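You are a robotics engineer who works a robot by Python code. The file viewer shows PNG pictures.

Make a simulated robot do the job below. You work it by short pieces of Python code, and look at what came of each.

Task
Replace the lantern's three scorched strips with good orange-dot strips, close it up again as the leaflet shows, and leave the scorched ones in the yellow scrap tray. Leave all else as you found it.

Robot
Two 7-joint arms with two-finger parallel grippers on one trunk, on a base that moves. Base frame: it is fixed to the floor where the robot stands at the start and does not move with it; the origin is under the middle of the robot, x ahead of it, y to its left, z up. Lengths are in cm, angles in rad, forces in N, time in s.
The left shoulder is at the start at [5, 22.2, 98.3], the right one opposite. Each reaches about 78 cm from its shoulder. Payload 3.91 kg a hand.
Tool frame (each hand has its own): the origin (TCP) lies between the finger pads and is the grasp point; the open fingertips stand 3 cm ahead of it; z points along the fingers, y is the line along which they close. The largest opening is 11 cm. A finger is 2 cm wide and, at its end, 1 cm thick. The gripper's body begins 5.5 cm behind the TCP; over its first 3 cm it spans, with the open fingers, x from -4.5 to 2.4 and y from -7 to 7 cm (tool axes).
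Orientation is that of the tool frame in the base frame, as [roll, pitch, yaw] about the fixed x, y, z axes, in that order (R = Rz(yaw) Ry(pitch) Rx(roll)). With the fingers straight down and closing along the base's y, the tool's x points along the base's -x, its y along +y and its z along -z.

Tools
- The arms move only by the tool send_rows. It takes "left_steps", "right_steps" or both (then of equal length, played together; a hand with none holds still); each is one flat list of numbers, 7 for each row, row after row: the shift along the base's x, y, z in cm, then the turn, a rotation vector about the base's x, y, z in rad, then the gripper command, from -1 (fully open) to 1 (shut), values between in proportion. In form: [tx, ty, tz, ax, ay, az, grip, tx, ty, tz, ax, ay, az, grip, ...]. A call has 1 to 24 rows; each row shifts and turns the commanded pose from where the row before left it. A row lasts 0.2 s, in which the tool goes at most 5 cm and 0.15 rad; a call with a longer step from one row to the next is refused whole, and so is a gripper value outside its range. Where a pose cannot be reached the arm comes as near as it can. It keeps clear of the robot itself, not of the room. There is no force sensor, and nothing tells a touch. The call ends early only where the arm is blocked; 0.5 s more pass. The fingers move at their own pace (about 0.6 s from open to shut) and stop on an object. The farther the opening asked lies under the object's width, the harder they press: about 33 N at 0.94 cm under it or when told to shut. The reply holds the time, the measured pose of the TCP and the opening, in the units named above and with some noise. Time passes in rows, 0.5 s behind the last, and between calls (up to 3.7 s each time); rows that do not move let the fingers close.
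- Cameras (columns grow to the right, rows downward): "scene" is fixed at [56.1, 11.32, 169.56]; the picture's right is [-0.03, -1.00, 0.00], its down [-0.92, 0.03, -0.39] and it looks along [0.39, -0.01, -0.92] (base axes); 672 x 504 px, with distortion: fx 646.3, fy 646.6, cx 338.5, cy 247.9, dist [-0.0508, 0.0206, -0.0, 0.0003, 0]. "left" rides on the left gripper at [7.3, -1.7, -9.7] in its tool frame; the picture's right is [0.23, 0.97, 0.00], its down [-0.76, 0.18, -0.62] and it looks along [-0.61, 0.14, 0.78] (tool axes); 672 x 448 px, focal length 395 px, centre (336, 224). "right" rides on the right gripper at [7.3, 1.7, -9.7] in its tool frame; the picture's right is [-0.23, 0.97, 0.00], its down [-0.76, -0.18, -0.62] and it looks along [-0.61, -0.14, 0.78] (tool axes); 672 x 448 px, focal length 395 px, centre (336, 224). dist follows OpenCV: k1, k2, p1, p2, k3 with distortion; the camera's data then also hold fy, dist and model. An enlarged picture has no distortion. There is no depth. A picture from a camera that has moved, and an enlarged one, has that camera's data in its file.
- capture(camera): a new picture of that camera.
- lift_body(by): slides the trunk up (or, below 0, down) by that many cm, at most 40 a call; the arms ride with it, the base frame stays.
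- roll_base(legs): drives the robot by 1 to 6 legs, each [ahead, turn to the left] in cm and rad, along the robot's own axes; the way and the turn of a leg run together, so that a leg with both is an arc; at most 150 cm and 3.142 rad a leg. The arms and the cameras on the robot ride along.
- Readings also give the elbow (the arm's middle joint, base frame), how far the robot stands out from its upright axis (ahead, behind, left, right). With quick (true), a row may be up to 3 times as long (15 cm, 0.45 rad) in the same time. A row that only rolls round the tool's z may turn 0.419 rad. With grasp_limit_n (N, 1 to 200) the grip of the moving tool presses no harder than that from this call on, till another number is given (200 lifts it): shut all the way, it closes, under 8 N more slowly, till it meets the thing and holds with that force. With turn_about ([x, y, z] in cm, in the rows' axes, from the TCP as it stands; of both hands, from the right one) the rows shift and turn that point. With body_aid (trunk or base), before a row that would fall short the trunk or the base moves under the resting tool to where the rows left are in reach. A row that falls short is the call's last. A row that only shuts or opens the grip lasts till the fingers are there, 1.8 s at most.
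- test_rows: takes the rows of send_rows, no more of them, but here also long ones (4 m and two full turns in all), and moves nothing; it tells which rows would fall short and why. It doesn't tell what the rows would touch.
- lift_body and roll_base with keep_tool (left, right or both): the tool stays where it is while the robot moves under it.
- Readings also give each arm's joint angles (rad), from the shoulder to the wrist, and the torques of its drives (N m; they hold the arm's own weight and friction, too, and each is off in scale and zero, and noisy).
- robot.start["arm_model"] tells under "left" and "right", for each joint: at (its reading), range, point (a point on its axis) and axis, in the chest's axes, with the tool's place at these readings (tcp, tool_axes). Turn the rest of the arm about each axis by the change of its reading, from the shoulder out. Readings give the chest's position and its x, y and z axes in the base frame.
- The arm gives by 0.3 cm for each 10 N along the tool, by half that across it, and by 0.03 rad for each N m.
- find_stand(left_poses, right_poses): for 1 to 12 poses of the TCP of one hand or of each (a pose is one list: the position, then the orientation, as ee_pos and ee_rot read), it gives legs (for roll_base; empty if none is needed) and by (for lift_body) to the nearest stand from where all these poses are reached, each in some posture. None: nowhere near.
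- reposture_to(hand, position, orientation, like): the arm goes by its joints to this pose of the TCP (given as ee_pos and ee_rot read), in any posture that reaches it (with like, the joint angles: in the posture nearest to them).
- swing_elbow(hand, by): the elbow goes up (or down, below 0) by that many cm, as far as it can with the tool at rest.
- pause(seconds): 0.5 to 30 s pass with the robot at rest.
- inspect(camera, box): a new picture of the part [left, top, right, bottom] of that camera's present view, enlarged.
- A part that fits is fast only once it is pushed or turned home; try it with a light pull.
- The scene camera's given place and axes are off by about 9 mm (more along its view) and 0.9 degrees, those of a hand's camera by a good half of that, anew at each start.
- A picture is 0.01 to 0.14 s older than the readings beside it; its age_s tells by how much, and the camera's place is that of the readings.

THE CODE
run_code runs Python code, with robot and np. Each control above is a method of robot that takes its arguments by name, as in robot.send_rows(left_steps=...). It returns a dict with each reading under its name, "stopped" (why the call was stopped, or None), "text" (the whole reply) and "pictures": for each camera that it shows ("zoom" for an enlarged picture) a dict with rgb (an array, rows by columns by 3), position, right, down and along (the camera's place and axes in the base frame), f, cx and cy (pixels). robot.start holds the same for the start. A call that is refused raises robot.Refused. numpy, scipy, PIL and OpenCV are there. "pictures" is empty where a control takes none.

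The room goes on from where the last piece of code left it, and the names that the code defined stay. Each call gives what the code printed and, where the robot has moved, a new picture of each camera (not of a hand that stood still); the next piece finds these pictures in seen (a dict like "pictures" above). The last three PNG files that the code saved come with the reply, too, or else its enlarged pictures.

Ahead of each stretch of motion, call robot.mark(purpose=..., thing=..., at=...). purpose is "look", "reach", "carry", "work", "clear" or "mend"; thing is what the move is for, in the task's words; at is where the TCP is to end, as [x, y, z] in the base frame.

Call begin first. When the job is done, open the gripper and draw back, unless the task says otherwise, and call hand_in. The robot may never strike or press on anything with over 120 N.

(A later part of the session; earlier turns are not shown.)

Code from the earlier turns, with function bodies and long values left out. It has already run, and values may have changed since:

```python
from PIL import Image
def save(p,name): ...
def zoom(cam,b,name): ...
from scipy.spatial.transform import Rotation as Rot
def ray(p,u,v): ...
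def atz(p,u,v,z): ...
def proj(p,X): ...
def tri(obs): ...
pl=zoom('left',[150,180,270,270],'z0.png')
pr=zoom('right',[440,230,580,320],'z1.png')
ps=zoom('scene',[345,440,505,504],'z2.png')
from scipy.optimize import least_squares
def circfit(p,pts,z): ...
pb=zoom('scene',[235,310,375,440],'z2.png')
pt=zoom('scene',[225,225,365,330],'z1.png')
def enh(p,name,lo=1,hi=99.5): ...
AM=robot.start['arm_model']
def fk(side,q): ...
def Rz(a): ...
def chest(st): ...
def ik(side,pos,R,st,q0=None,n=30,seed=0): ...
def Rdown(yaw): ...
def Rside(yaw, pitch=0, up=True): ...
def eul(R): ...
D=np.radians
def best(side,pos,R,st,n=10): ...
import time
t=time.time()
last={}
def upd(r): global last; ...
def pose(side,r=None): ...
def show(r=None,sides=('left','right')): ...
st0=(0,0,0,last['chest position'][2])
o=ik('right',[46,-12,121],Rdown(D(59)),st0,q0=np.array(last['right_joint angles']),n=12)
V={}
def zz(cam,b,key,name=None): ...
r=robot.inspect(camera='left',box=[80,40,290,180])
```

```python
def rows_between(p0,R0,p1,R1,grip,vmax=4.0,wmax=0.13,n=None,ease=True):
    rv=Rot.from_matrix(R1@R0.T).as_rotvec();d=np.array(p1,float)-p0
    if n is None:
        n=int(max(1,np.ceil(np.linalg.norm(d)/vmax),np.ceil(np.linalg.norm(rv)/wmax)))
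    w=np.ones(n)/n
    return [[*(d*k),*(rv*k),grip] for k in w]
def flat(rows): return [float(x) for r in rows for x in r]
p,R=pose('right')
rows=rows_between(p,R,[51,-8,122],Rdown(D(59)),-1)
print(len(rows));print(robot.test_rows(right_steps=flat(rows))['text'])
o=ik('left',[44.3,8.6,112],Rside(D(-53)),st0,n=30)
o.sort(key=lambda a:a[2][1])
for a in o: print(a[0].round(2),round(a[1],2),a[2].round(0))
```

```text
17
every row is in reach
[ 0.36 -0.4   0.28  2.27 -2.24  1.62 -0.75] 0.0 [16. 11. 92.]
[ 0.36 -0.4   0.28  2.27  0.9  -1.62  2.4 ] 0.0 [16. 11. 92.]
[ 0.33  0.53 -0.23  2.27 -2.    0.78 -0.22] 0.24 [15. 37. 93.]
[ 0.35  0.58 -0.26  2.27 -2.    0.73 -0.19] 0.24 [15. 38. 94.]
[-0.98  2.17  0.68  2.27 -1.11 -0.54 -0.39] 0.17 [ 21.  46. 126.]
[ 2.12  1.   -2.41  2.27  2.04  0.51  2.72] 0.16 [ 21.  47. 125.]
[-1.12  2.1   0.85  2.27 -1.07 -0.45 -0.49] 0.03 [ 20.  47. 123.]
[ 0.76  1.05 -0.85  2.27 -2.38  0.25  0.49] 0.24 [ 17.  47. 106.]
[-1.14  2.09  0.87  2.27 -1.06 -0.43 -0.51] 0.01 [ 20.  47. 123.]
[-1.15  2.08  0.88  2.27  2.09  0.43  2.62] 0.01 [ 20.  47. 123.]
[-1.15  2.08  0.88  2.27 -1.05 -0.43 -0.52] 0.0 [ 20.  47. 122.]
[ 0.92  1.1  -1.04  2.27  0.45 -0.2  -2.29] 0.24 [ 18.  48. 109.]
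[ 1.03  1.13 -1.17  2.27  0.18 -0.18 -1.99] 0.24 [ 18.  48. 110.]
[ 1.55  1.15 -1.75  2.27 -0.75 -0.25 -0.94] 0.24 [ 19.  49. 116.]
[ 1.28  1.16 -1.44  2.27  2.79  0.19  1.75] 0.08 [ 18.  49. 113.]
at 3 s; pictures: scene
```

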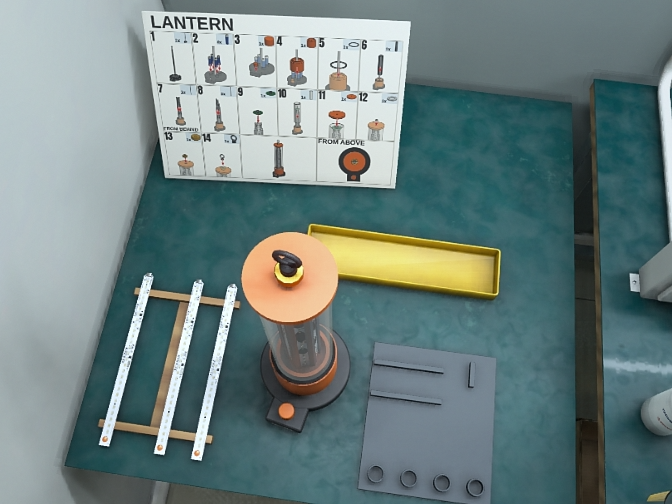

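```python
def send(left=None,right=None,**kw):
    n=len(left if left is not None else right);r=None
    for i in range(0,n,24):
        a={}
        if left is not None: a['left_steps']=flat(left[i:i+24])
        if right is not None: a['right_steps']=flat(right[i:i+24])
        r=upd(robot.send_rows(**a,**kw))
        if r.get('stopped'): break
    return r
robot.mark(purpose='reach',thing='lantern glass',at=[44.3,8.6,112])
try:
    upd(robot.reposture_to(hand='left',position=[44.3,8.6,112],orientation=eul(Rside(D(-53))),like=[0.33,0.4,-0.15,2.27,-2.0,0.9,-0.25]))
    robot.mark(purpose='reach',thing='lantern ring',at=[51,-10,123])
    p,R=pose('right')
    rows=rows_between(p,R,[51,-12,124],Rdown(D(59)),-1)
    print(robot.test_rows(right_steps=flat(rows))['text'])
except robot.Refused as e: print('refused',e)
show()
```

```text
solution.py:74: UserWarning: Gimbal lock detected. Setting third angle to zero since it is not possible to uniquely determine all angles.
every row is in reach
left [44.29, 8.56, 111.88] [-158.1  -89.8  -75.1] w 11.0 q [1.41, 1.159, -1.599, 2.267, -0.604, -0.209, -1.122] elb [18.57, 48.72, 115.08] tq [9.81, 1.59, 5.99, 1.94, -0.33, -0.5, 0.01]
right [35.56, -18.99, 102.47] [-1.8e+02 -1.0e-01  1.8e+02] w 10.99 q [1.134, 0.826, -0.904, 2.166, -1.637, 2.007, -1.915] elb [24.76, -43.08, 109.16] tq [8.35, 2.22, 3.09, 0.78, -0.06, 0.0, 0.01]
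t 6.3 base [0.14, 0.19, 0.003] chest [-0.01, 0.06, 117.27] out [51.3, 29.3, 54.7, 50.1]
at 6 s; pictures: scene, left
```

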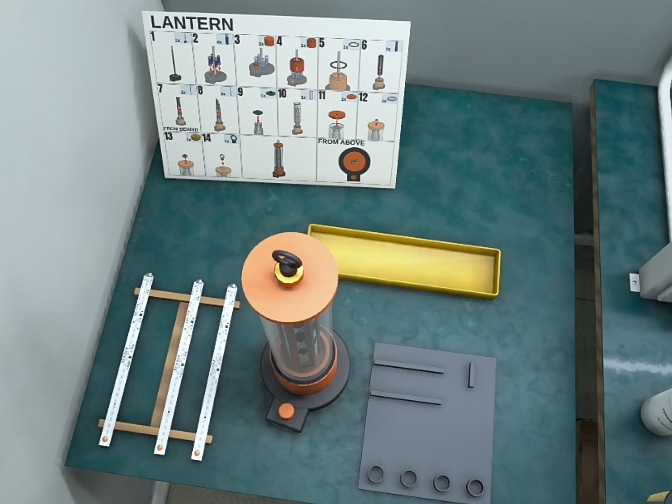

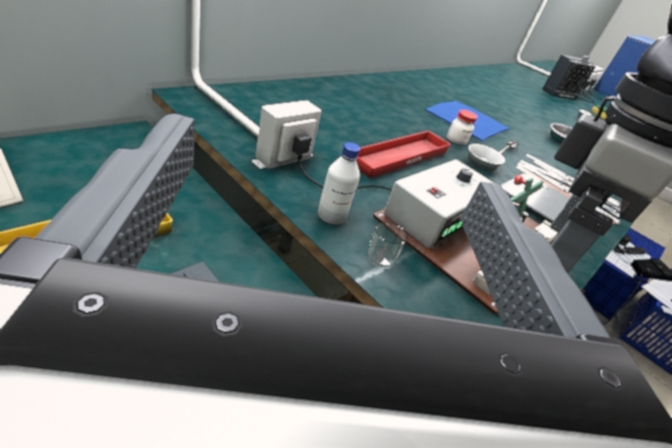

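```python
import warnings;warnings.filterwarnings('ignore')
robot.mark(purpose='reach',thing='lantern glass',at=[44.3,8.6,112])
upd(robot.swing_elbow(hand='left',by=-23))
robot.mark(purpose='reach',thing='lantern ring',at=[51,-12,124])
p,R=pose('right')
send(right=rows_between(p,R,[51,-12,124],Rdown(D(59)),-1))
show()
```

```text
left [44.27, 8.68, 112.07] [132.2 -89.8  -5.3] w 11.0 q [0.562, 0.927, -0.606, 2.269, 1.018, -0.38, -2.991] elb [16.51, 45.36, 102.54] tq [8.57, 4.13, 5.01, 3.09, -0.08, 0.98, -0.05]
right [50.91, -12.2, 123.96] [-179.7    0.2   58.8] w 10.99 q [2.152, 0.281, -1.724, 0.963, -1.107, 1.901, -0.307] elb [29.31, -28.8, 132.82] tq [11.79, 0.87, 2.66, -1.48, -0.15, 0.02, -0.02]
t 12.3 base [0.14, 0.19, 0.003] chest [-0.09, 0.05, 117.33] out [58.8, 29.3, 52.6, 35.3]
at 12 s; pictures: scene, right, left
```

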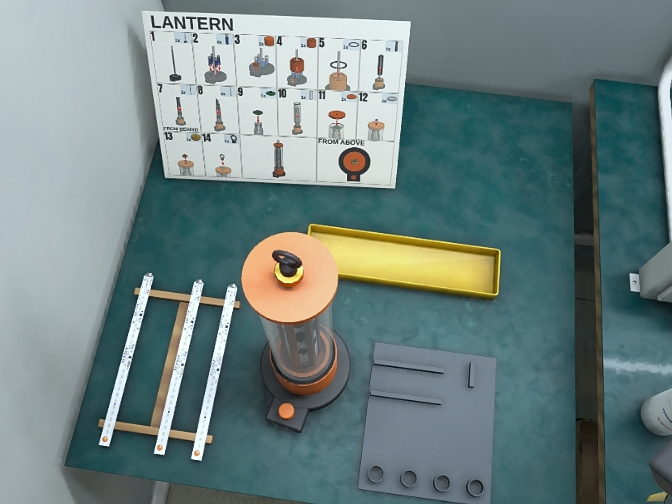

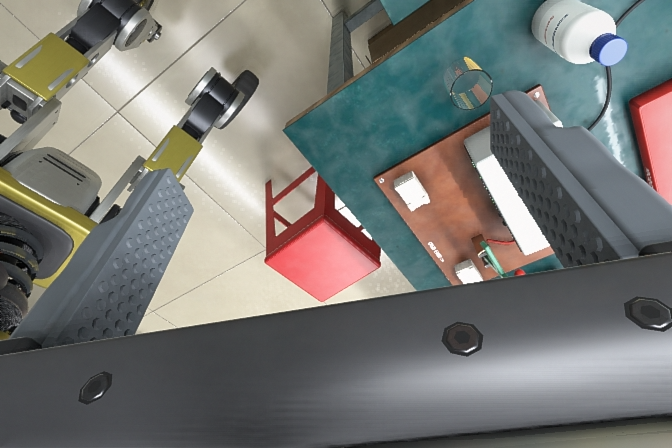

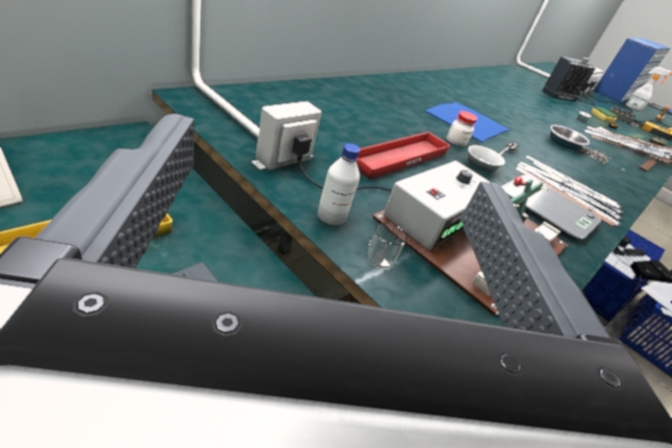

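```python
Rr=seen['right']
V['R2']=dict(seen['right'],cam='right',tool=pose('right'))
for n,(u,v,z) in dict(wheelR_out=(257,80,6),wheelR_front=(245,70,6),wheelR_back=(225,127,6),wheelR_in=(190,95,10),wheelL=(160,35,6),wheelL2=(150,0,8),tcorner=(285,129,74),tcorner2=(285,129,70),leg=(338,14,0),stool1=(266,182,0),stool2=(266,260,45),stool3=(322,218,45),stool4=(315,167,0),body=(100,178,35),body2=(95,225,50)).items():
    print(n,atz(Rr,u,v,z).round(1))
print(tri([(Rr,608,50),(seen['left'],351,149)]))
print(tri([(Rr,540,92),(seen['left'],380,215),(V['R1'],199,277)]))
zz('right',[0,0,360,240],'tmp','z0.png');
```

```text
wheelR_out [  7.3 -19.5   6. ]
wheelR_front [  7.1 -14.9   6. ]
wheelR_back [-13.4 -21.9   6. ]
wheelR_in [-10.2  -7.2  10. ]
wheelL [-3.   9.2  6. ]
wheelL2 [ 4.2 15.7  8. ]
tcorner [ 30.4 -20.9  74. ]
tcorner2 [ 28.7 -21.8  70. ]
leg [ 38.4 -24.9   0. ]
stool1 [-24.4 -48.1   0. ]
stool2 [-19.7 -52.5  45. ]
stool3 [  4.7 -53.   45. ]
stool4 [ -5.4 -57.    0. ]
body [-37.3  -2.2  35. ]
body2 [-38.7  -8.8  50. ]
(array([ 68.17542901, -35.42854866,  89.36649639]), [0.34, 0.34])
(array([ 62.49298091, -44.35838599,  74.47472614]), [0.63, 0.37, 0.29])
at 12 s; pictures: z0.png
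```

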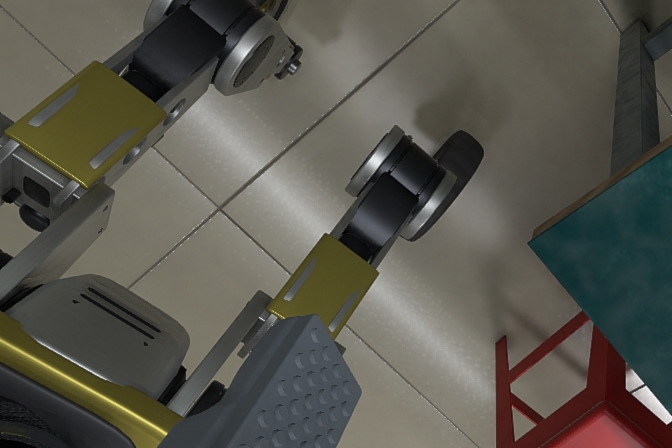

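```python
st0=(0,0,0,last['chest position'][2])
tp,tR=[41.5,10.5,111],Rside(D(-48))
o=ik('left',tp,tR,st0,q0=np.array([0.33,0.53,-0.23,2.27,-2.0,0.78,-0.22]),n=1)
print(o[0][0].round(2),o[0][2].round(1))
qa=np.array(last['left_joint angles']);qb=o[0][0]
for s in np.linspace(0,1,6):
    a,b,pts=fk('left',qa+(qb-qa)*s);print(a.round(0),pts[3].round(0))
robot.mark(purpose='reach',thing='lantern glass',at=tp)
try:
    upd(robot.reposture_to(hand='left',position=tp,orientation=eul(tR),like=qb.tolist()))
except robot.Refused as e: print('refused',e)
show();print(last['text'][:300])
```

```text
Traceback (most recent call last):
  File "code17", line 5, in <module>
    print(o[0][0].round(2),o[0][2].round(1))
          ~^^^
IndexError: list index out of range
at 12 s; pictures: none, as the robot has not moved
```

```python
for tp,yw in (([43.5,10,111],-52),([44,10,110],-55)):
    tR=Rside(D(yw))
    o=ik('left',tp,tR,st0,q0=np.array([0.33,0.53,-0.23,2.27,-2.0,0.78,-0.22]),n=1)
    print(o[0][0].round(2),o[0][2].round(1))
qa=np.array(last['left_joint angles']);qb=o[0][0]
for s in np.linspace(0,1,6):
    a,b,pts=fk('left',qa+(qb-qa)*s);print(a.round(0),pts[3].round(0))
```

```text
[ 0.25  0.58 -0.19  2.3  -1.96  0.73 -0.26] [13.1 38.2 93.5]
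[ 0.26  0.62 -0.22  2.24 -1.82  0.69 -0.39] [13.1 39.1 94.1]
[44.  9. -5.] [ 16.  45. -15.]
[45. 10.  0.] [ 16.  44. -17.]
[43. 10.  4.] [ 16.  43. -18.]
[40.  9.  3.] [ 15.  42. -20.]
[41.  8. -1.] [ 14.  40. -22.]
[44. 10. -7.] [ 13.  39. -23.]
at 12 s; pictures: none, as the robot has not moved
```

```python
def ik2(side,pos,R,st,q0,j=None,val=None):
    c,C=chest(st);p=C.T@(np.array(pos)-c);Rc=C.T@R;rg=np.array(AM[side]['range'])
    def f(q):
        a,b,_=fk(side,q);e=np.r_[(a-p)/10,Rot.from_matrix(b@Rc.T).as_rotvec()]
        return np.r_[e,0.002*(q-q0)] if j is None else np.r_[e,0.05*(q[j]-val)]
    r=least_squares(f,np.clip(q0,rg[:,0]+1e-3,rg[:,1]-1e-3),bounds=(rg[:,0],rg[:,1]))
    return r.x,np.abs(r.fun[:6]).max(),C@fk(side,r.x)[2][3]+c
tp,tR=[44,10,110.5],Rside(D(-54))
qb,e,el=ik2('left',tp,tR,st0,qb,1,0.35);print(qb.round(2),e,el.round(1))
for uv in [(520,0),(447,108)]: print(atz(V['L1'],*uv,0).round(1))
print(atz(V['L1'],549,214,65.2).round(1))
robot.mark(purpose='reach',thing='lantern glass',at=tp)
try:
    upd(robot.reposture_to(hand='left',position=tp,orientation=eul(tR),like=qb.tolist()))
except robot.Refused as e: print('refused',e)
show();print(last['text'][:200])
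```

```text
[ 0.23  0.35 -0.06  2.25 -1.91  0.96 -0.45] 1.1325340665280237e-10 [13.2 32.3 90.5]
[45.3 62.   0. ]
[75.9 55.3  0. ]
[66.5 52.5 65.2]
left [44.03, 10.07, 110.63] [-26.5 -89.8 152.2] w 11.0 q [0.703, 1.108, -0.857, 2.248, -2.169, 0.145, 0.262] elb [15.48, 48.15, 106.9] tq [8.58, 3.81, 5.98, 2.94, -0.12, -0.91, -0.04]
right [50.9, -12.23, 123.93] [-179.8    0.2   59. ] w 10.99 q [2.15, 0.284, -1.724, 0.974, -1.108, 1.895, -0.307] elb [29.7, -28.69, 133.07] tq [11.4, 1.17, 3.03, -1.63, -0.11, 0.07, -0.02]
t 16.8 base [0.14, 0.19, 0.003] chest [0.05, -0.19, 117.34] out [58.8, 29.3, 55.2, 35.4]
time: 16.8
left_ee_pos: [44.03, 10.07, 110.63]
left_ee_rot: [-0.462, -1.568, 2.656]
left_grip_width: 11.0
left_joint angles: [0.703, 1.108, -0.857, 2.248, -2.169, 0.145, 0.262]
left_joint torques: [8.
at 17 s; pictures: scene, left
```

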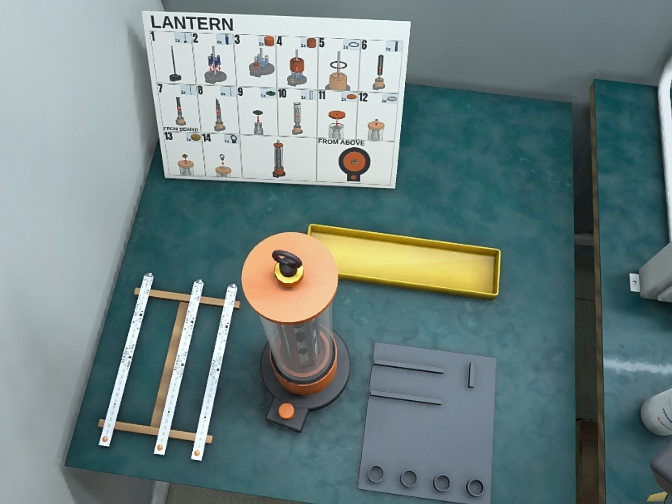

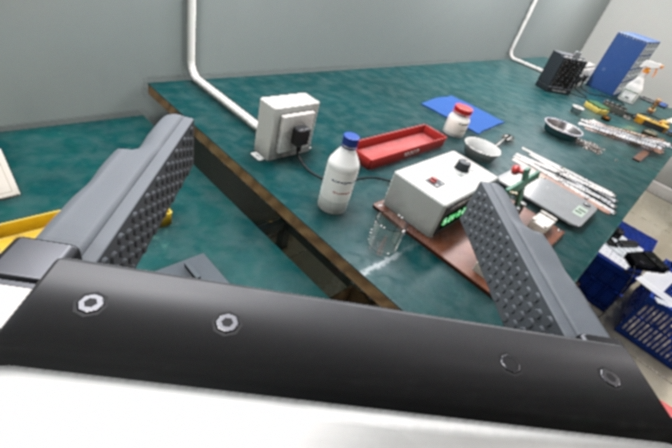

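```python
upd(robot.swing_elbow(hand='left',by=-16.5))
show()
```

```text
left [44.01, 10.08, 110.61] [-14.3 -90.  140.2] w 11.0 q [0.225, 0.36, -0.061, 2.248, -1.897, 0.946, -0.456] elb [13.02, 32.85, 90.64] tq [8.87, 2.77, 2.07, 4.78, 0.16, -0.99, 0.05]
right [50.9, -12.21, 123.94] [-179.8    0.2   59. ] w 10.99 q [2.15, 0.284, -1.724, 0.974, -1.108, 1.895, -0.307] elb [29.7, -28.69, 133.07] tq [10.93, 1.1, 2.95, -2.01, -0.11, 0.04, -0.02]
t 18.8 base [0.14, 0.19, 0.003] chest [0.04, -0.17, 117.35] out [58.8, 29.3, 38.7, 35.4]
at 19 s; pictures: scene, left
```

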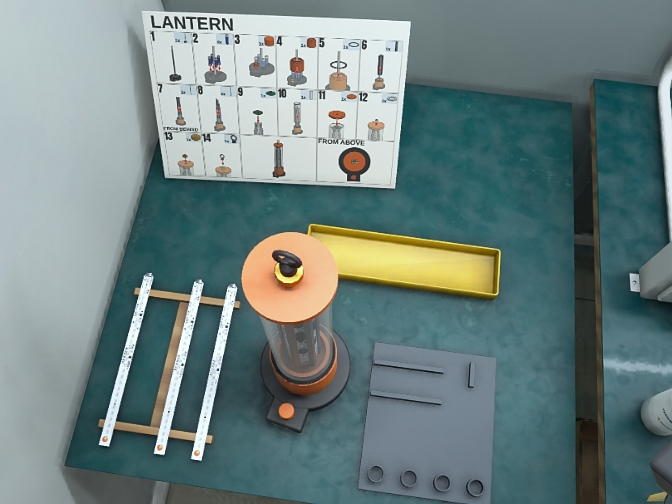

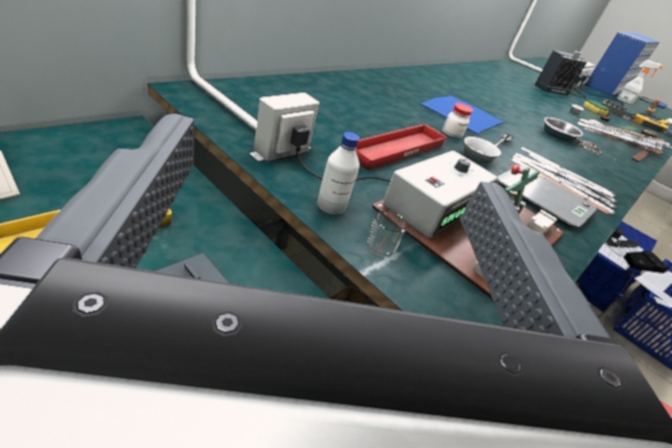

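```python
robot.mark(purpose='reach',thing='lantern',at=[80,4,124])
upd(robot.roll_base(legs=[[15,0.64],[15,-0.52]]))
show()
```

```text
left [69.97, 25.77, 110.42] [-19.3 -89.9 152.3] w 11.0 q [0.227, 0.363, -0.063, 2.25, -1.897, 0.942, -0.452] elb [36.81, 44.5, 90.81] tq [8.67, 2.04, 1.68, 4.47, 0.19, -0.94, -0.02]
right [79.75, 4.74, 123.99] [-179.9    0.2   66.1] w 10.99 q [2.15, 0.284, -1.724, 0.972, -1.11, 1.897, -0.309] elb [60.61, -14.31, 133.14] tq [11.58, 1.18, 3.01, -1.82, -0.06, 0.04, -0.05]
t 22.7 base [27.46, 10.84, 0.127] chest [27.8, 10.33, 117.23] out [58.8, 29.3, 38.8, 35.4]
at 23 s; pictures: scene, right, left
```

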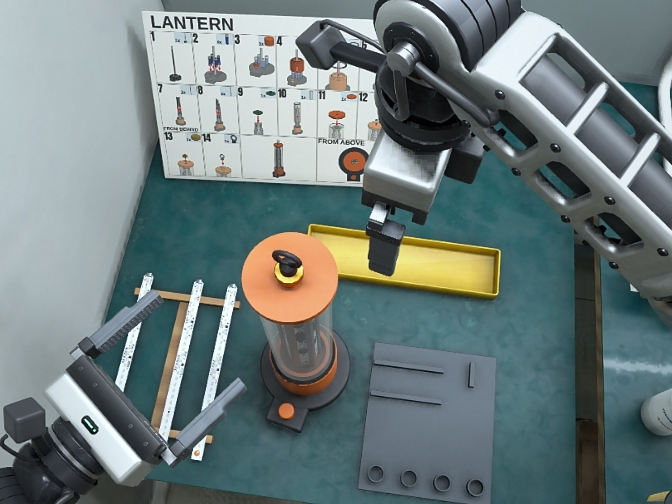

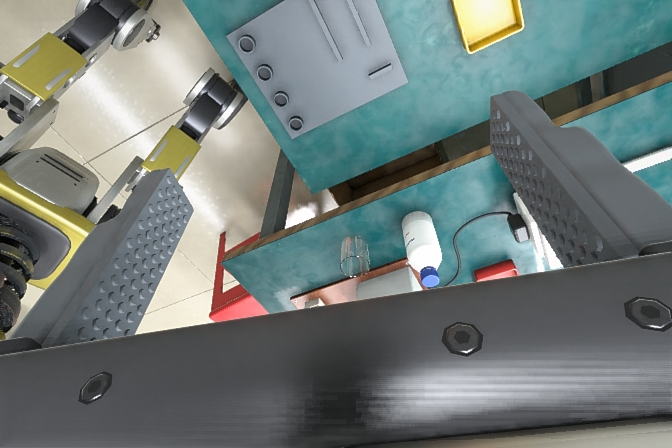

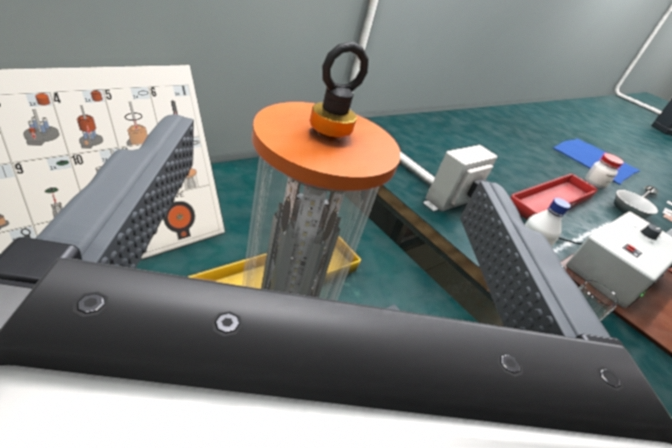

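```python
V['L3']=dict(seen['left'],cam='left',tool=pose('left'));V['R3']=dict(seen['right'],cam='right',tool=pose('right'))
zz('left',[255,35,420,145],'L3a','z0.png')
zz('left',[220,150,430,300],'L3b','z1.png')
zz('right',[215,0,425,140],'R3a','z2.png');
```

```text
at 23 s; pictures: z0.png, z1.png, z2.png
```

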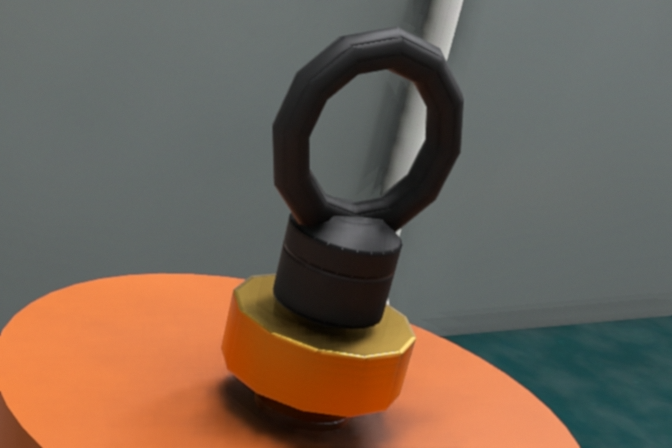

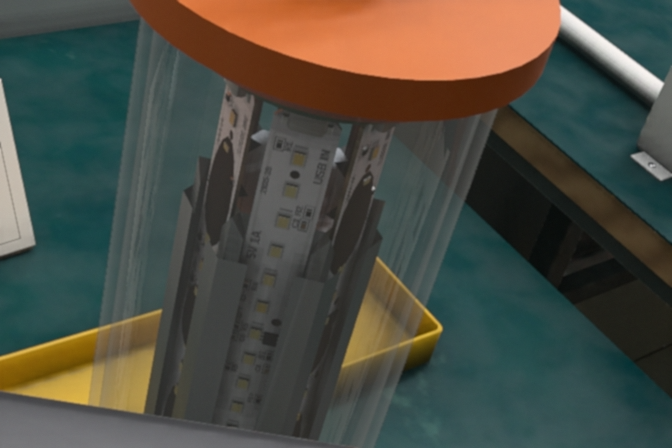

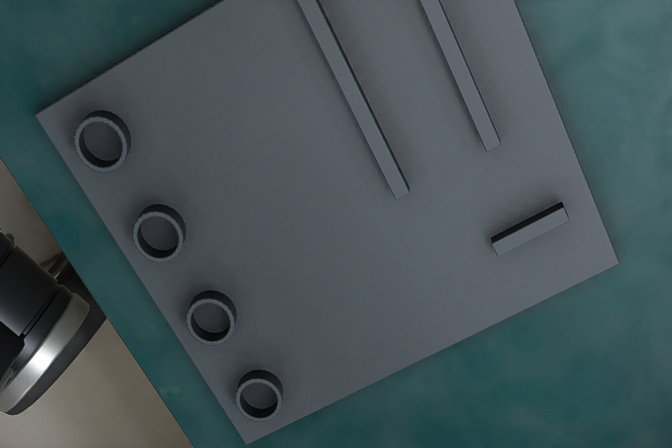

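```python
V['ps']=dict(ps,cam='scene');V['pb']=dict(pb,cam='scene');V['pt']=dict(pt,cam='scene')
V['pl']=dict(pl,cam='left',tool=pose('left',robot.start));V['pr']=dict(pr,cam='right',tool=pose('right',robot.start))
zz('scene',[330,330,520,504],'Smat','z0.png')
zz('scene',[345,190,425,290],'Sfr','z1.png')
zz('scene',[60,280,260,470],'Sfl','z2.png')
for s in('left','right'):
    p=seen[s];t,R=pose(s)
    print(s,(R.T@(p['position']-t)).round(3),(R.T@p['right']).round(4),(R.T@p['down']).round(4),(R.T@p['along']).round(4))
    for y in(-5.5,5.5):
        for x in(1,-1): print(' ',x,y,proj(p,t+R@np.array([x,y,3])).round(1), proj(seen['scene'],t+R@np.array([x,y,3])).round(1))
```

```text
left [ 7.385 -1.95  -9.589] [ 0.2286  0.9735 -0.0016] [-0.7608  0.1776 -0.6241] [-0.6072  0.144   0.7813]
  1 -5.5 [188.3 115.4] [162.9 298.9]
  -1 -5.5 [188.2 166.3] [168.1 305.4]
  1 5.5 [490.2 179.2] [239.9 381.1]
  -1 5.5 [467.2 220.2] [242.9 385.4]
right [ 7.219  1.806 -9.745] [-2.255e-01  9.742e-01  5.000e-04] [-0.7607 -0.1757 -0.6249] [-0.6088 -0.1414  0.7807]
  1 -5.5 [183.3 171.8] [373.4 264.7]
  -1 -5.5 [206.1 213.4] [396.7 273.3]
  1 5.5 [485.7 107.9] [418.2 155.6]
  -1 5.5 [485.4 159.4] [440.  163.1]
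at 23 s; pictures: z0.png, z1.png, z2.png
```

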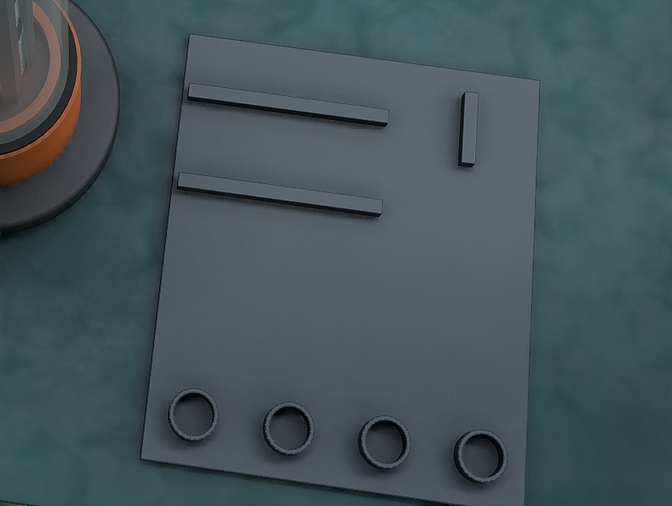

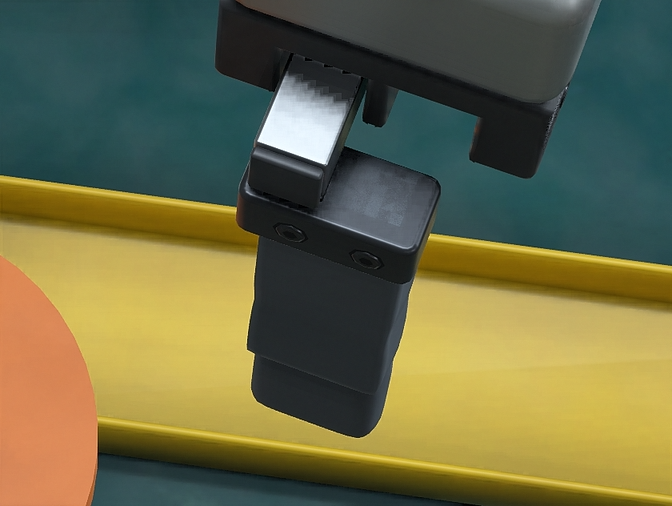

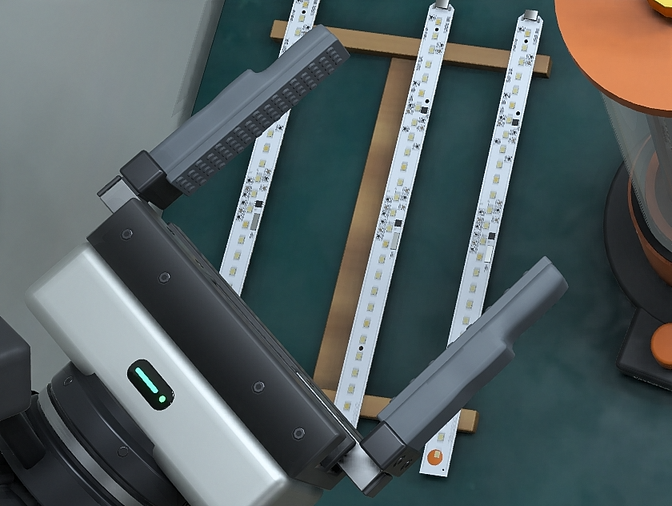

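```python
zz('right',[120,150,240,230],'Rf1','z0.png')
zz('right',[450,80,570,160],'Rf2','z1.png')
a=zz('left',[120,100,240,180],'Lf1');b=zz('left',[420,165,540,245],'Lf2')
Image.fromarray(np.vstack([a['rgb'],b['rgb']]).astype('uint8')).save('z2.png')
```

```text
at 23 s; pictures: z0.png, z1.png, z2.png
```

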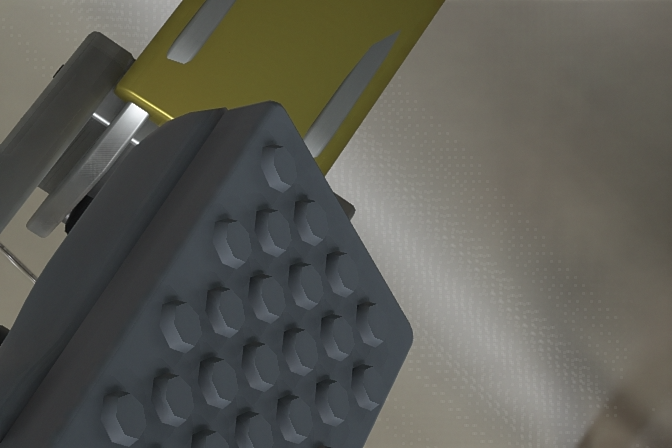

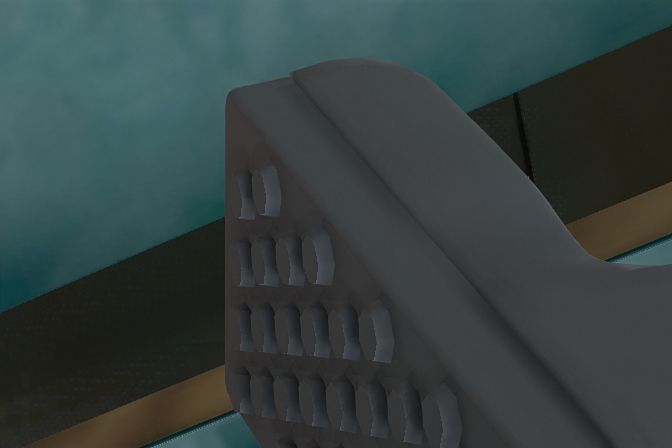

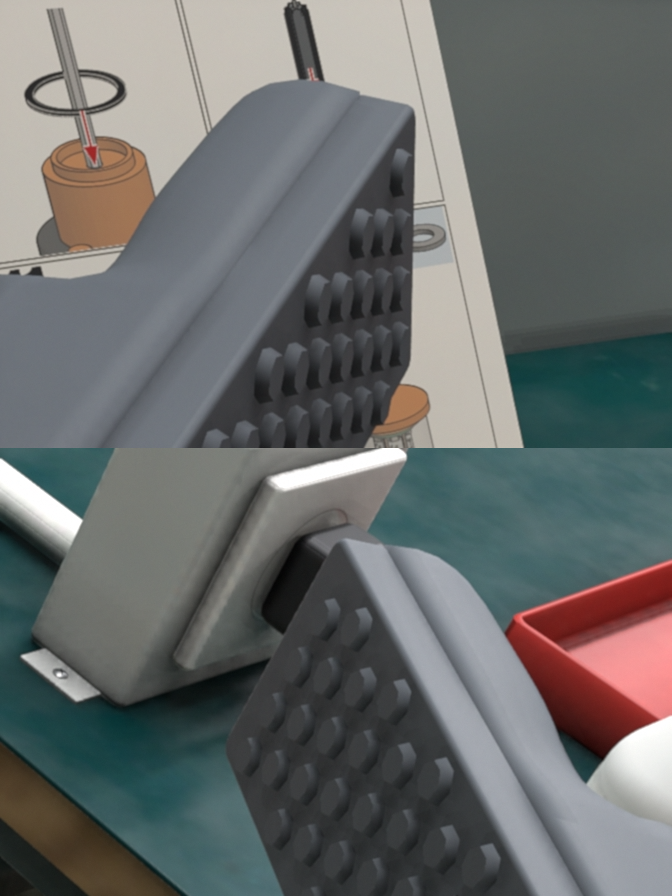

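```python
for s in('left','right'):
    for i in range(4):
        r=robot.capture(camera=s);p=r['pictures'][s];print(s,p['position'],p['along'],p['right'],p['age_s'])
print([k for k in r]);print(r['text'])
for k in('L3','L3a','L3b','Lf1','R3','R3a','Rf1'): print(k,V[k]['position'],V[k]['along'])
```

```text
left [ 64.83  34.11 117.79] [ 0.4297 -0.6694 -0.606 ] [-0.7123 -0.6638  0.228 ] 0.049
left [ 64.83  34.11 117.79] [ 0.4297 -0.6694 -0.606 ] [-0.7123 -0.6638  0.228 ] 0.049
left [ 64.83  34.11 117.79] [ 0.4297 -0.6694 -0.606 ] [-0.7123 -0.6638  0.228 ] 0.049
left [ 64.83  34.11 117.79] [ 0.4297 -0.6694 -0.606 ] [-0.7123 -0.6638  0.228 ] 0.049
right [ 84.35  10.63 133.71] [-0.3778 -0.5011 -0.7786] [ 0.7995 -0.6006 -0.0014] 0.029
right [ 84.35  10.63 133.71] [-0.3778 -0.5011 -0.7786] [ 0.7995 -0.6006 -0.0014] 0.029
right [ 84.35  10.63 133.71] [-0.3778 -0.5011 -0.7786] [ 0.7995 -0.6006 -0.0014] 0.029
right [ 84.35  10.63 133.71] [-0.3778 -0.5011 -0.7786] [ 0.7995 -0.6006 -0.0014] 0.029
['stopped', 'text', 'taken', 'pictures']
taken
L3 [ 64.83  34.11 117.79] [ 0.4297 -0.6694 -0.606 ]
L3a [ 64.83  34.11 117.79] [ 0.4297 -0.6694 -0.606 ]
L3b [ 64.83  34.11 117.79] [ 0.4297 -0.6694 -0.606 ]
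Lf1 [ 64.83  34.11 117.79] [ 0.4297 -0.6694 -0.606 ]
R3 [ 84.35  10.63 133.71] [-0.3778 -0.5011 -0.7786]
R3a [ 84.35  10.63 133.71] [-0.3778 -0.5011 -0.7786]
Rf1 [ 84.35  10.63 133.71] [-0.3778 -0.5011 -0.7786]
at 23 s; pictures: none, as the robot has not moved
```

```python
def camR(p):
    M=np.c_[p['right'],p['down'],p['along']];u,s,vt=np.linalg.svd(M);return u@vt
MOUNT={}
for s,sg in(('left',-1),('right',1)):
    MOUNT[s]=(np.array([7.3,1.7*sg,-9.7]),camR(dict(right=[-0.2264*sg,0.974,0],down=[-0.7615,-0.177*sg,-0.6235],along=[-0.6073,-0.1412*sg,0.7818])))
def toolof(p):
    t,M=MOUNT[p['cam']];R=camR(p)@M.T;return np.array(p['position'])-R@t,R
CAL={k:np.zeros(6) for k in('scene','left','right')}
def cal(p,c=None,nz=None):
    c=CAL[p['cam']] if c is None else c
    if nz is not None: c=c+nz
    C=camR(p);q=dict(p);q['position']=np.array(p['position'])+C@c[:3]
    C2=C@Rot.from_rotvec(c[3:]).as_matrix();q['right'],q['down'],q['along']=C2.T
    return q
OBS=[] # (view,name,u,v)
def add(view,**k):
    for n,(u,v) in k.items(): OBS.append((view,n,u,v))
add('ps',c1=(129,354),c2=(267,373),c3=(407,393),c4=(547,414),mfl=(53,417),mfr=(608,496))
add('Smat',mbl=(190,35),mbr=(540,81),r1=(389,110),r2=(383,200))
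add('L1a',c4=(105,148),c3=(256,206),c2=(401,261),c1=(537,312),mfr=(49,40),mfl=(626,266))
add('L1b',mbl=(45,228),knob=(371,152))
add('pb',knob=(265,391))
add('R1a',c4=(187,102),c3=(311,96),mfr=(125,39),mbr=(89,424))
add('R3a',c1=(100,144),c2=(157,238),c3=(210,321),c4=(258,399),mfl=(36,116),mfr=(248,443),mbr=(618,263))
add('pl',c1=(259,249),mfl=(443,153));add('pr',mfr=(124,180))
OBS=[o for o in OBS if o[1] not in('r1','r2')]
# finger corners: (view, owner view, sx, sy, u, v)
FOB=[('Rf1','Rf1',1,-1,277,99),('Rf1','Rf1',-1,-1,415,337),('Rf2','Rf2',1,1,226,92),('Rf2','Rf2',-1,1,225,392),
     ('Lf1','Lf1',1,-1,415,106),('Lf1','Lf1',-1,-1,410,372),('Lf2','Lf2',1,1,340,90),('Lf2','Lf2',-1,1,225,309),
     ('Sfl','Lf1',1,-1,333,30),('Sfl','Lf1',-1,-1,351,54),('Sfl','Lf1',1,1,545,256)]
CIRC=[('pt','lid',[(81,260),(115,145),(200,62),(315,35),(440,72),(520,160),(542,255),(505,370),(420,440),(310,466),(190,437),(110,360)]),
      ('L3a','lid',[(0,335),(60,290),(150,274),(230,279),(480,362),(560,420)]),
      ('L3b','lid',[(240,48),(330,72),(420,80),(500,66),(550,38)])]
V['L3c']=zz('left',[235,90,415,210],'L3c','z0.png')
zz('scene',[258,238,322,294],'Stop','z1.png');
```

```text
at 23 s; pictures: z0.png, z1.png
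```

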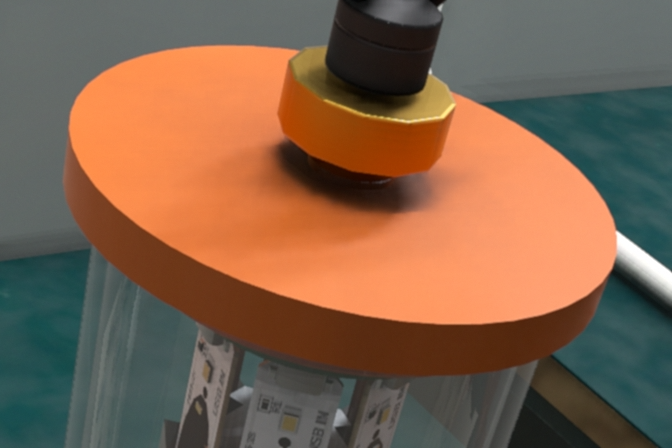

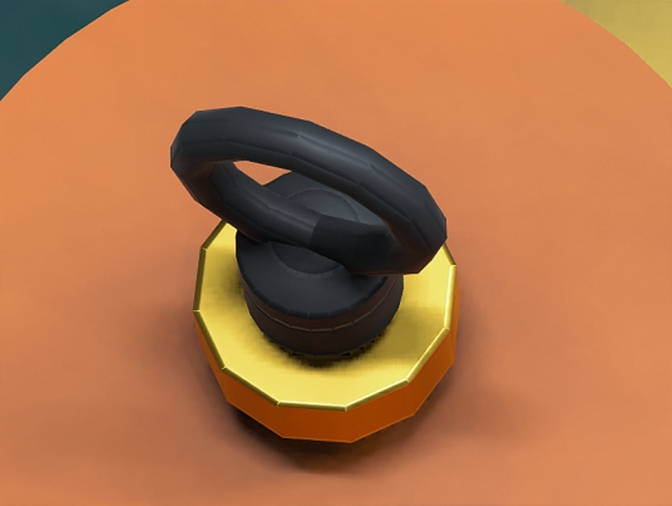

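```python
CIRC=[('pt','lid',[(81,260),(115,145),(200,62),(315,35),(440,72),(520,160),(542,255),(505,370),(420,440),(310,466),(190,437),(110,360)]),
      ('L3c','lid',[(69,122),(85,86),(140,54),(215,45),(290,50),(480,106),(560,155),(605,205),(616,245),(590,294),(520,318),(440,324),(330,309),(220,270),(130,215),(85,168)]),
      ('Stop','nut',[(201,250),(194,311),(218,370),(274,407),(347,411),(411,383),(451,329),(458,264)]),
      ('L3a','nut',[(232,291),(244,314),(276,337),(320,354),(364,360),(400,355),(416,340),(409,321),(247,277)]),
      ('pb','hous',[(200,160),(212,220),(260,274),(330,293),(400,274),(445,220),(459,160),(445,100)]),
      ('L1b','hous',[(151,335),(165,303),(210,274),(265,265),(320,277),(362,307),(380,345)]),
      ('pb','base',[(168,205),(183,140),(178,272),(400,368),(466,320),(504,240),(503,170),(470,103)])]
CIRC=CIRC[:-1]
def posekey(p): return (p['cam'],tuple(np.round(p['position'],2)))
def bundle(verbose=True,axis_tol=0.02):
    names=sorted({o[1] for o in OBS});cn=sorted({c[1] for c in CIRC})
    pk=sorted({posekey(V[k]) for k in {o[0] for o in OBS}|{c[0] for c in CIRC}|{f[1] for f in FOB} if V[k]['cam']!='scene'})
    X0=[]
    for n in names:
        ob=[(cal(V[o[0]]),o[2],o[3]) for o in OBS if o[1]==n]
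        X0+=list(tri(ob)[0] if len(ob)>1 else atz(*ob[0],66))
    C0=[]
    for n in cn: C0+=CINIT[n]
    x0=np.r_[CAL['scene'],CAL['left'],CAL['right'],np.zeros(6*len(pk)),X0,C0,[1.0,5.5,3.0]]
    i1=18+6*len(pk);i2=i1+3*len(names);i3=i2+4*len(cn)
    def unpack(x):
        c=dict(scene=x[:6],left=x[6:12],right=x[12:18]);nz={k:x[18+6*i:24+6*i] for i,k in enumerate(pk)}
        return c,nz,dict(zip(names,x[i1:i2].reshape(-1,3))),dict(zip(cn,x[i2:i3].reshape(-1,4))),x[i3:]
    def f(x,det=False):
        c,nz,X,Cc,fg=unpack(x);res=[];cache={};lab=[]
        def P(k):
            if k not in cache: cache[k]=cal(V[k],c[V[k]['cam']],nz.get(posekey(V[k])))
            return cache[k]
        for k,n,u,v in OBS:
            e=(proj(P(k),X[n])-[u,v])/1.5;res+=list(e);lab.append((k,n,(e*1.5).round(1)))
        for k,own,sx,sy,u,v in FOB:
            t,R=toolof(cal(V[own],np.zeros(6),nz[posekey(V[own])]))
            e=(proj(P(k),t+R@np.array([sx*fg[0],sy*fg[1],fg[2]]))-[u,v])/4;res+=list(e);lab.append((k,'f',(e*4).round(1)))
        for k,n,pts in CIRC:
            p=P(k);cx,cy,cz,r=Cc[n];ee=[]
            for u,v in pts:
                w=atz(p,u,v,cz);d=w[:2]-[cx,cy];a=np.arctan2(d[1],d[0])
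                q=proj(p,[cx+r*np.cos(a),cy+r*np.sin(a),cz]);q2=proj(p,[cx+r*np.cos(a+.01),cy+r*np.sin(a+.01),cz]);tn=(q2-q)/np.linalg.norm(q2-q)
                ee.append(tn[0]*(v-q[1])-tn[1]*(u-q[0]))
            res+=list(np.array(ee)/2);lab.append((k,n,np.round(ee,1)))
        res+=list(c['scene']/[.5,.5,.7,.009,.009,.009])+list(c['left']/[.3,.3,.3,.005,.005,.005])+list(c['right']/[.3,.3,.3,.005,.005,.005])
        for k in pk: res+=list(nz[k]/[.07,.07,.07,.0015,.0015,.0015])
        res+=list((fg-[1,5.52,3])/[.1,.04,.08])
        ax=[n for n in cn if n in AXN]
        for n in ax[1:]: res+=list((Cc[n][:2]-Cc[ax[0]][:2])/axis_tol)
        cz=[X[n][2] for n in names if n in('c1','c2','c3','c4')];res+=list((cz-np.mean(cz))/.02)
        cz=[X[n][2] for n in names if n in('mfl','mfr','mbl','mbr')];res+=list((cz-np.mean(cz))/.02)
        return lab if det else np.array(res)
    r=least_squares(f,x0,x_scale='jac',loss='soft_l1')
    c,nz,X,Cc,fg=unpack(r.x)
    sd=np.sqrt(np.diag(np.linalg.inv(r.jac.T@r.jac)))
    if verbose:
        for l in f(r.x,True):
            if np.abs(l[2]).max()>3: print('res',l)
        for k in c: print(k,c[k][:3].round(2),np.degrees(c[k][3:]).round(2))
        for i,n in enumerate(names): print(n,X[n].round(2),sd[i1+3*i:i1+3*i+3].round(2))
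        for i,n in enumerate(cn): print(n,Cc[n].round(2),sd[i2+4*i:i2+4*i+4].round(2))
        print('finger',fg.round(2),'cost',r.cost,len(r.fun))
    CAL.update(c);return X,Cc,nz
CINIT=dict(lid=[79.6,15.8,107,5],nut=[79.6,15.8,109,1.4],hous=[79.6,15.8,74.7,5]);AXN={'lid','nut','hous'}
np.set_printoptions(suppress=True,linewidth=160)
PT,CC,NZ=bundle(axis_tol=0.04)
```

```text
res ('Rf2', 'f', array([-0.1,  3.3]))
res ('Lf2', 'f', array([1.6, 3.9]))
res ('Sfl', 'f', array([6.1, 9.2]))
res ('pt', 'lid', array([ 0. , -0.9,  2.9,  0.6, -2.4, -2.3,  0.7,  4.4,  1.8, -0.3, -0.1, -0.3]))
scene [-0.33  0.47  0.07] [0.28 0.45 0.11]
left [-0.19 -0.02 -0.76] [ 0.38  0.31 -0.43]
right [0.43 0.2  0.8 ] [-0.03 -0.53  0.17]
c1 [62.41  5.15 67.69] [0.09 0.07 0.16]
c2 [61.57  0.26 67.7 ] [0.09 0.07 0.16]
c3 [60.71 -4.67 67.69] [0.08 0.07 0.16]
c4 [59.82 -9.58 67.69] [0.08 0.07 0.16]
knob [71.83 18.28 69.85] [0.12 0.09 0.24]
mbl [82.93  3.99 66.46] [0.13 0.11 0.17]
mbr [ 79.52 -15.58  66.46] [0.11 0.1  0.17]
mfl [60.46  7.97 66.46] [0.09 0.07 0.16]
mfr [ 57.07 -11.64  66.46] [0.08 0.07 0.16]
hous [79.53 15.38 75.22  5.01] [0.1  0.08 0.19 0.03]
lid [ 79.53  15.38 106.91   4.95] [0.1  0.08 0.1  0.03]
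nut [ 79.54  15.38 108.52   1.49] [0.1  0.08 0.1  0.01]
finger [0.98 5.54 3.01] cost 26.68058227581931 213
at 23 s; pictures: none, as the robot has not moved
```

```python
AX=np.array([79.53,15.38])
def onaxis(p,u,v,off=(0,0)):
    o,d=ray(p,u,v);a=AX+off;t=((a-o[:2])@d[:2])/(d[:2]@d[:2]);X=o+t*d
    return round(X[2],2),round(float(np.cross(d[:2]/np.linalg.norm(d[:2]),X[:2]-a)),2)
def oncyl(p,u,v,r):
    o,d=ray(p,u,v);w=o[:2]-AX;A=d[:2]@d[:2];B=w@d[:2];t=(-B-np.sqrt(max(B*B-A*(w@w-r*r),0)))/A;X=o+t*d
    return round(X[2],2),round(np.degrees(np.arctan2(X[1]-AX[1],X[0]-AX[0])),1)
p=cal(V['L3a'])
for n,uv in dict(top=(390,28),centre=(369,131),ringL=(273,125),ringR=(464,112),bossL=(281,255),bossR=(398,270),bosstop=(345,232)).items(): print(n,onaxis(p,*uv))
print('boss top front',oncyl(p,340,251,.9),'boss bottom',oncyl(p,327,325,.9),'nut bottom',oncyl(p,312,413,1.47),'nut boss',oncyl(p,305,420,.8),oncyl(p,305,425,.8))
p=cal(V['L3c']);print('lid bottom',oncyl(p,300,355,4.95),oncyl(p,300,302,4.95))
p=cal(V['Stop'])
for z in (111,111.5):
    a=atz(p,171,158,z);b=atz(p,447,232,z);print(a.round(2),b.round(2),((a+b)/2).round(2),np.degrees(np.arctan2(*(a-b)[1::-1])),np.linalg.norm(a-b))
p=cal(V['L3b'])
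for n,uv,r in [('strip top',(305,112),1.9),('rail top',(232,262),2.3),('rail top2',(312,281),2.3),('stripL',(262,150),2.05),('stripR',(335,160),2.05)]: print(n,oncyl(p,*uv,r))
print('tube',onaxis(p,104,300),onaxis(p,440,270))
print('knob dir',np.degrees(np.arctan2(18.28-AX[1],71.83-AX[0])))
```

```text
top (np.float64(112.81), 0.12)
centre (np.float64(111.38), 0.06)
ringL (np.float64(111.11), 1.44)
ringR (np.float64(112.01), -1.21)
bossL (np.float64(109.25), 0.9)
bossR (np.float64(109.51), -0.89)
bosstop (np.float64(109.85), 0.04)
boss top front (np.float64(109.86), np.float64(125.1)) boss bottom (np.float64(108.71), np.float64(130.4)) nut bottom (np.float64(107.52), np.float64(133.5)) nut boss (np.float64(107.06), np.float64(133.0)) (np.float64(106.97), np.float64(134.5))
lid bottom (np.float64(105.94), np.float64(126.6)) (np.float64(106.85), np.float64(124.4))
[ 80.16  16.89 111.  ] [ 79.19  13.92 111.  ] [ 79.67  15.4  111.  ] 71.95162133195603 3.123556061790096
[ 79.95  16.84 111.5 ] [ 78.99  13.9  111.5 ] [ 79.47  15.37 111.5 ] 71.95162133195608 3.0967738200337327
strip top (np.float64(103.81), np.float64(124.4))
rail top (np.float64(99.16), np.float64(103.0))
rail top2 (np.float64(99.13), np.float64(155.6))
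stripL (np.float64(102.49), np.float64(102.9))
stripR (np.float64(102.73), np.float64(151.6))
tube (np.float64(95.58), 4.24) (np.float64(99.45), -4.31)
knob dir 159.3624530153122
at 23 s; pictures: none, as the robot has not moved
```

```python
def gw(w): return float(np.clip(1-2*w/11,-1,1))
def stand(): return (last['chest position'][0],last['chest position'][1],last['robot x, y, heading'][2],last['chest position'][2])
def path(start,wps,grip,vmax=3.5,wmax=0.14):
    """wps: list of (pos,R[,grip]) ; straight pieces"""
    p,R=start;rows=[]
    for w in wps:
        g=w[2] if len(w)>2 else grip;grip=g
        rows+=rows_between(p,R,w[0],w[1],g,vmax,wmax);p,R=np.array(w[0],float),w[1]
    return rows
st=stand();q=np.array(last['right_joint angles'])
for yw in(70,-20,-110):
    q2,e,el=ik2('right',[*AX,113.3],Rdown(D(yw)),st,q+[0,0,0,0,0,0,D(70-yw)]);print(yw,q2.round(2),round(e,4),el.round(0))
rows=path(pose('right'),[([79.6,11,121],Rdown(D(-22))),([*AX,117.5],Rdown(D(-110)))],gw(3.5))
print(len(rows),robot.test_rows(right_steps=flat(rows))['text'])
```

```text
70 [ 1.97  0.08 -1.75  0.99 -1.16  1.67 -0.2 ] 0.0 [ 63.  -8. 129.]
-20 [ 1.97  0.08 -1.75  0.99 -1.16  1.67  1.37] 0.0 [ 63.  -8. 129.]
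-110 [ 1.97  0.08 -1.75  0.99 -1.16  1.67  2.94] 0.0 [ 63.  -8. 129.]
22 every row is in reach
at 23 s; pictures: scene
```

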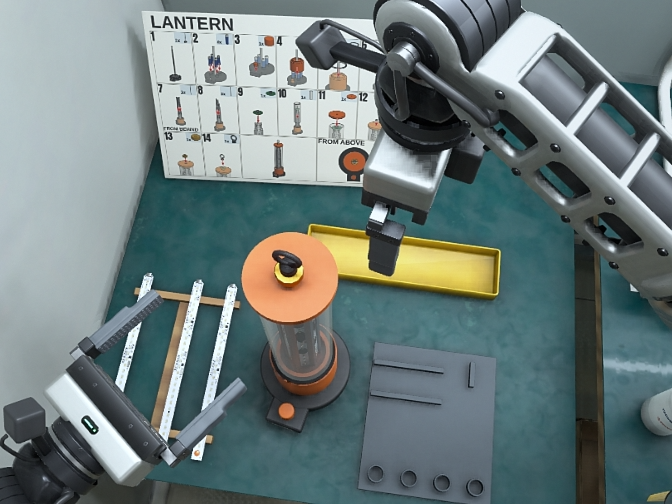

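```python
CMD={s:pose(s) for s in('left','right')};GR={'left':-1,'right':-1}
def go(side,wps,vmax=3.5,wmax=0.14,test=False,**kw):
    rows=path(CMD[side],wps,GR[side],vmax,wmax)
    if test:
        for i in range(0,1): print(len(rows),robot.test_rows(**{side+'_steps':flat(rows[:24])})['text'])
        return rows
    r=send(**{side:rows},**kw)
    CMD[side]=(np.array(wps[-1][0],float),wps[-1][1]);GR[side]=rows[-1][6]
    err(side);return r
def err(side):
    p,R=pose(side);print(side,'at',p,'err',(p-CMD[side][0]).round(2),np.degrees(Rot.from_matrix(R@CMD[side][1].T).as_rotvec()).round(2),'w',last[side+'_grip_width'],'q',last[side+'_joint angles'],'elb',last[side+'_elbow'],'tq',last[side+'_joint torques'])
robot.mark(purpose='reach',thing='lantern ring',at=[*AX,113.3])
go('right',[([79.6,11,121],Rdown(D(-22)),gw(3.5)),([*AX,117.5],Rdown(D(-110)))]);
```

```text
right at [ 79.71  15.35 117.61] err [ 0.18 -0.03  0.11] [-0.02  0.11 -0.07] w 3.48 q [2.173, -0.024, -2.082, 0.853, -0.794, 1.634, 2.784] elb [59.95, -5.52, 133.4] tq [10.96, 3.25, 2.29, -3.33, -0.05, -0.01, -0.02]
at 27 s; pictures: scene, right
```

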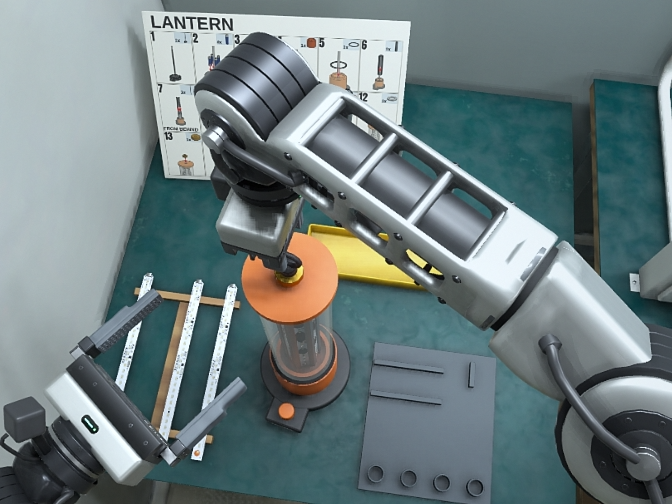

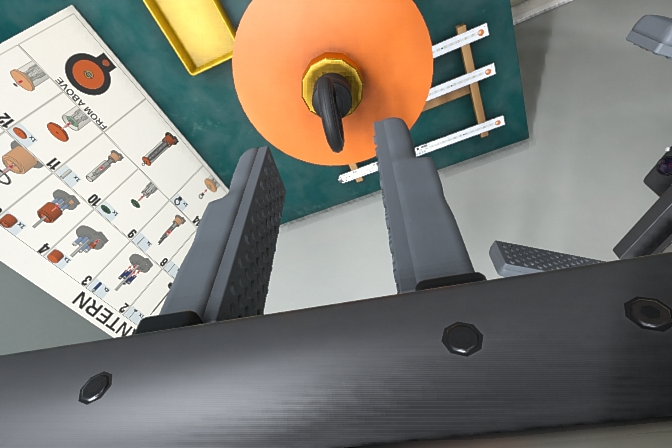

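```python
V['R4']=dict(seen['right'],cam='right')
zz('right',[225,0,441,170],'R4a','z0.png')
zz('right',[275,45,395,160],'R4b','z1.png')
zz('left',[250,0,460,140],'L4a','z2.png')
print(V['L4a']['position'],V['R4a']['position'],toolof(V['R4a'])[0],toolof(V['L4a'])[0])
```

```text
[ 64.85  34.12 117.8 ] [ 75.51   9.12 127.38] [ 79.60393971  15.373055   117.66357263] [ 70.22195318  25.8474852  110.52142748]
at 27 s; pictures: z0.png, z1.png, z2.png
```

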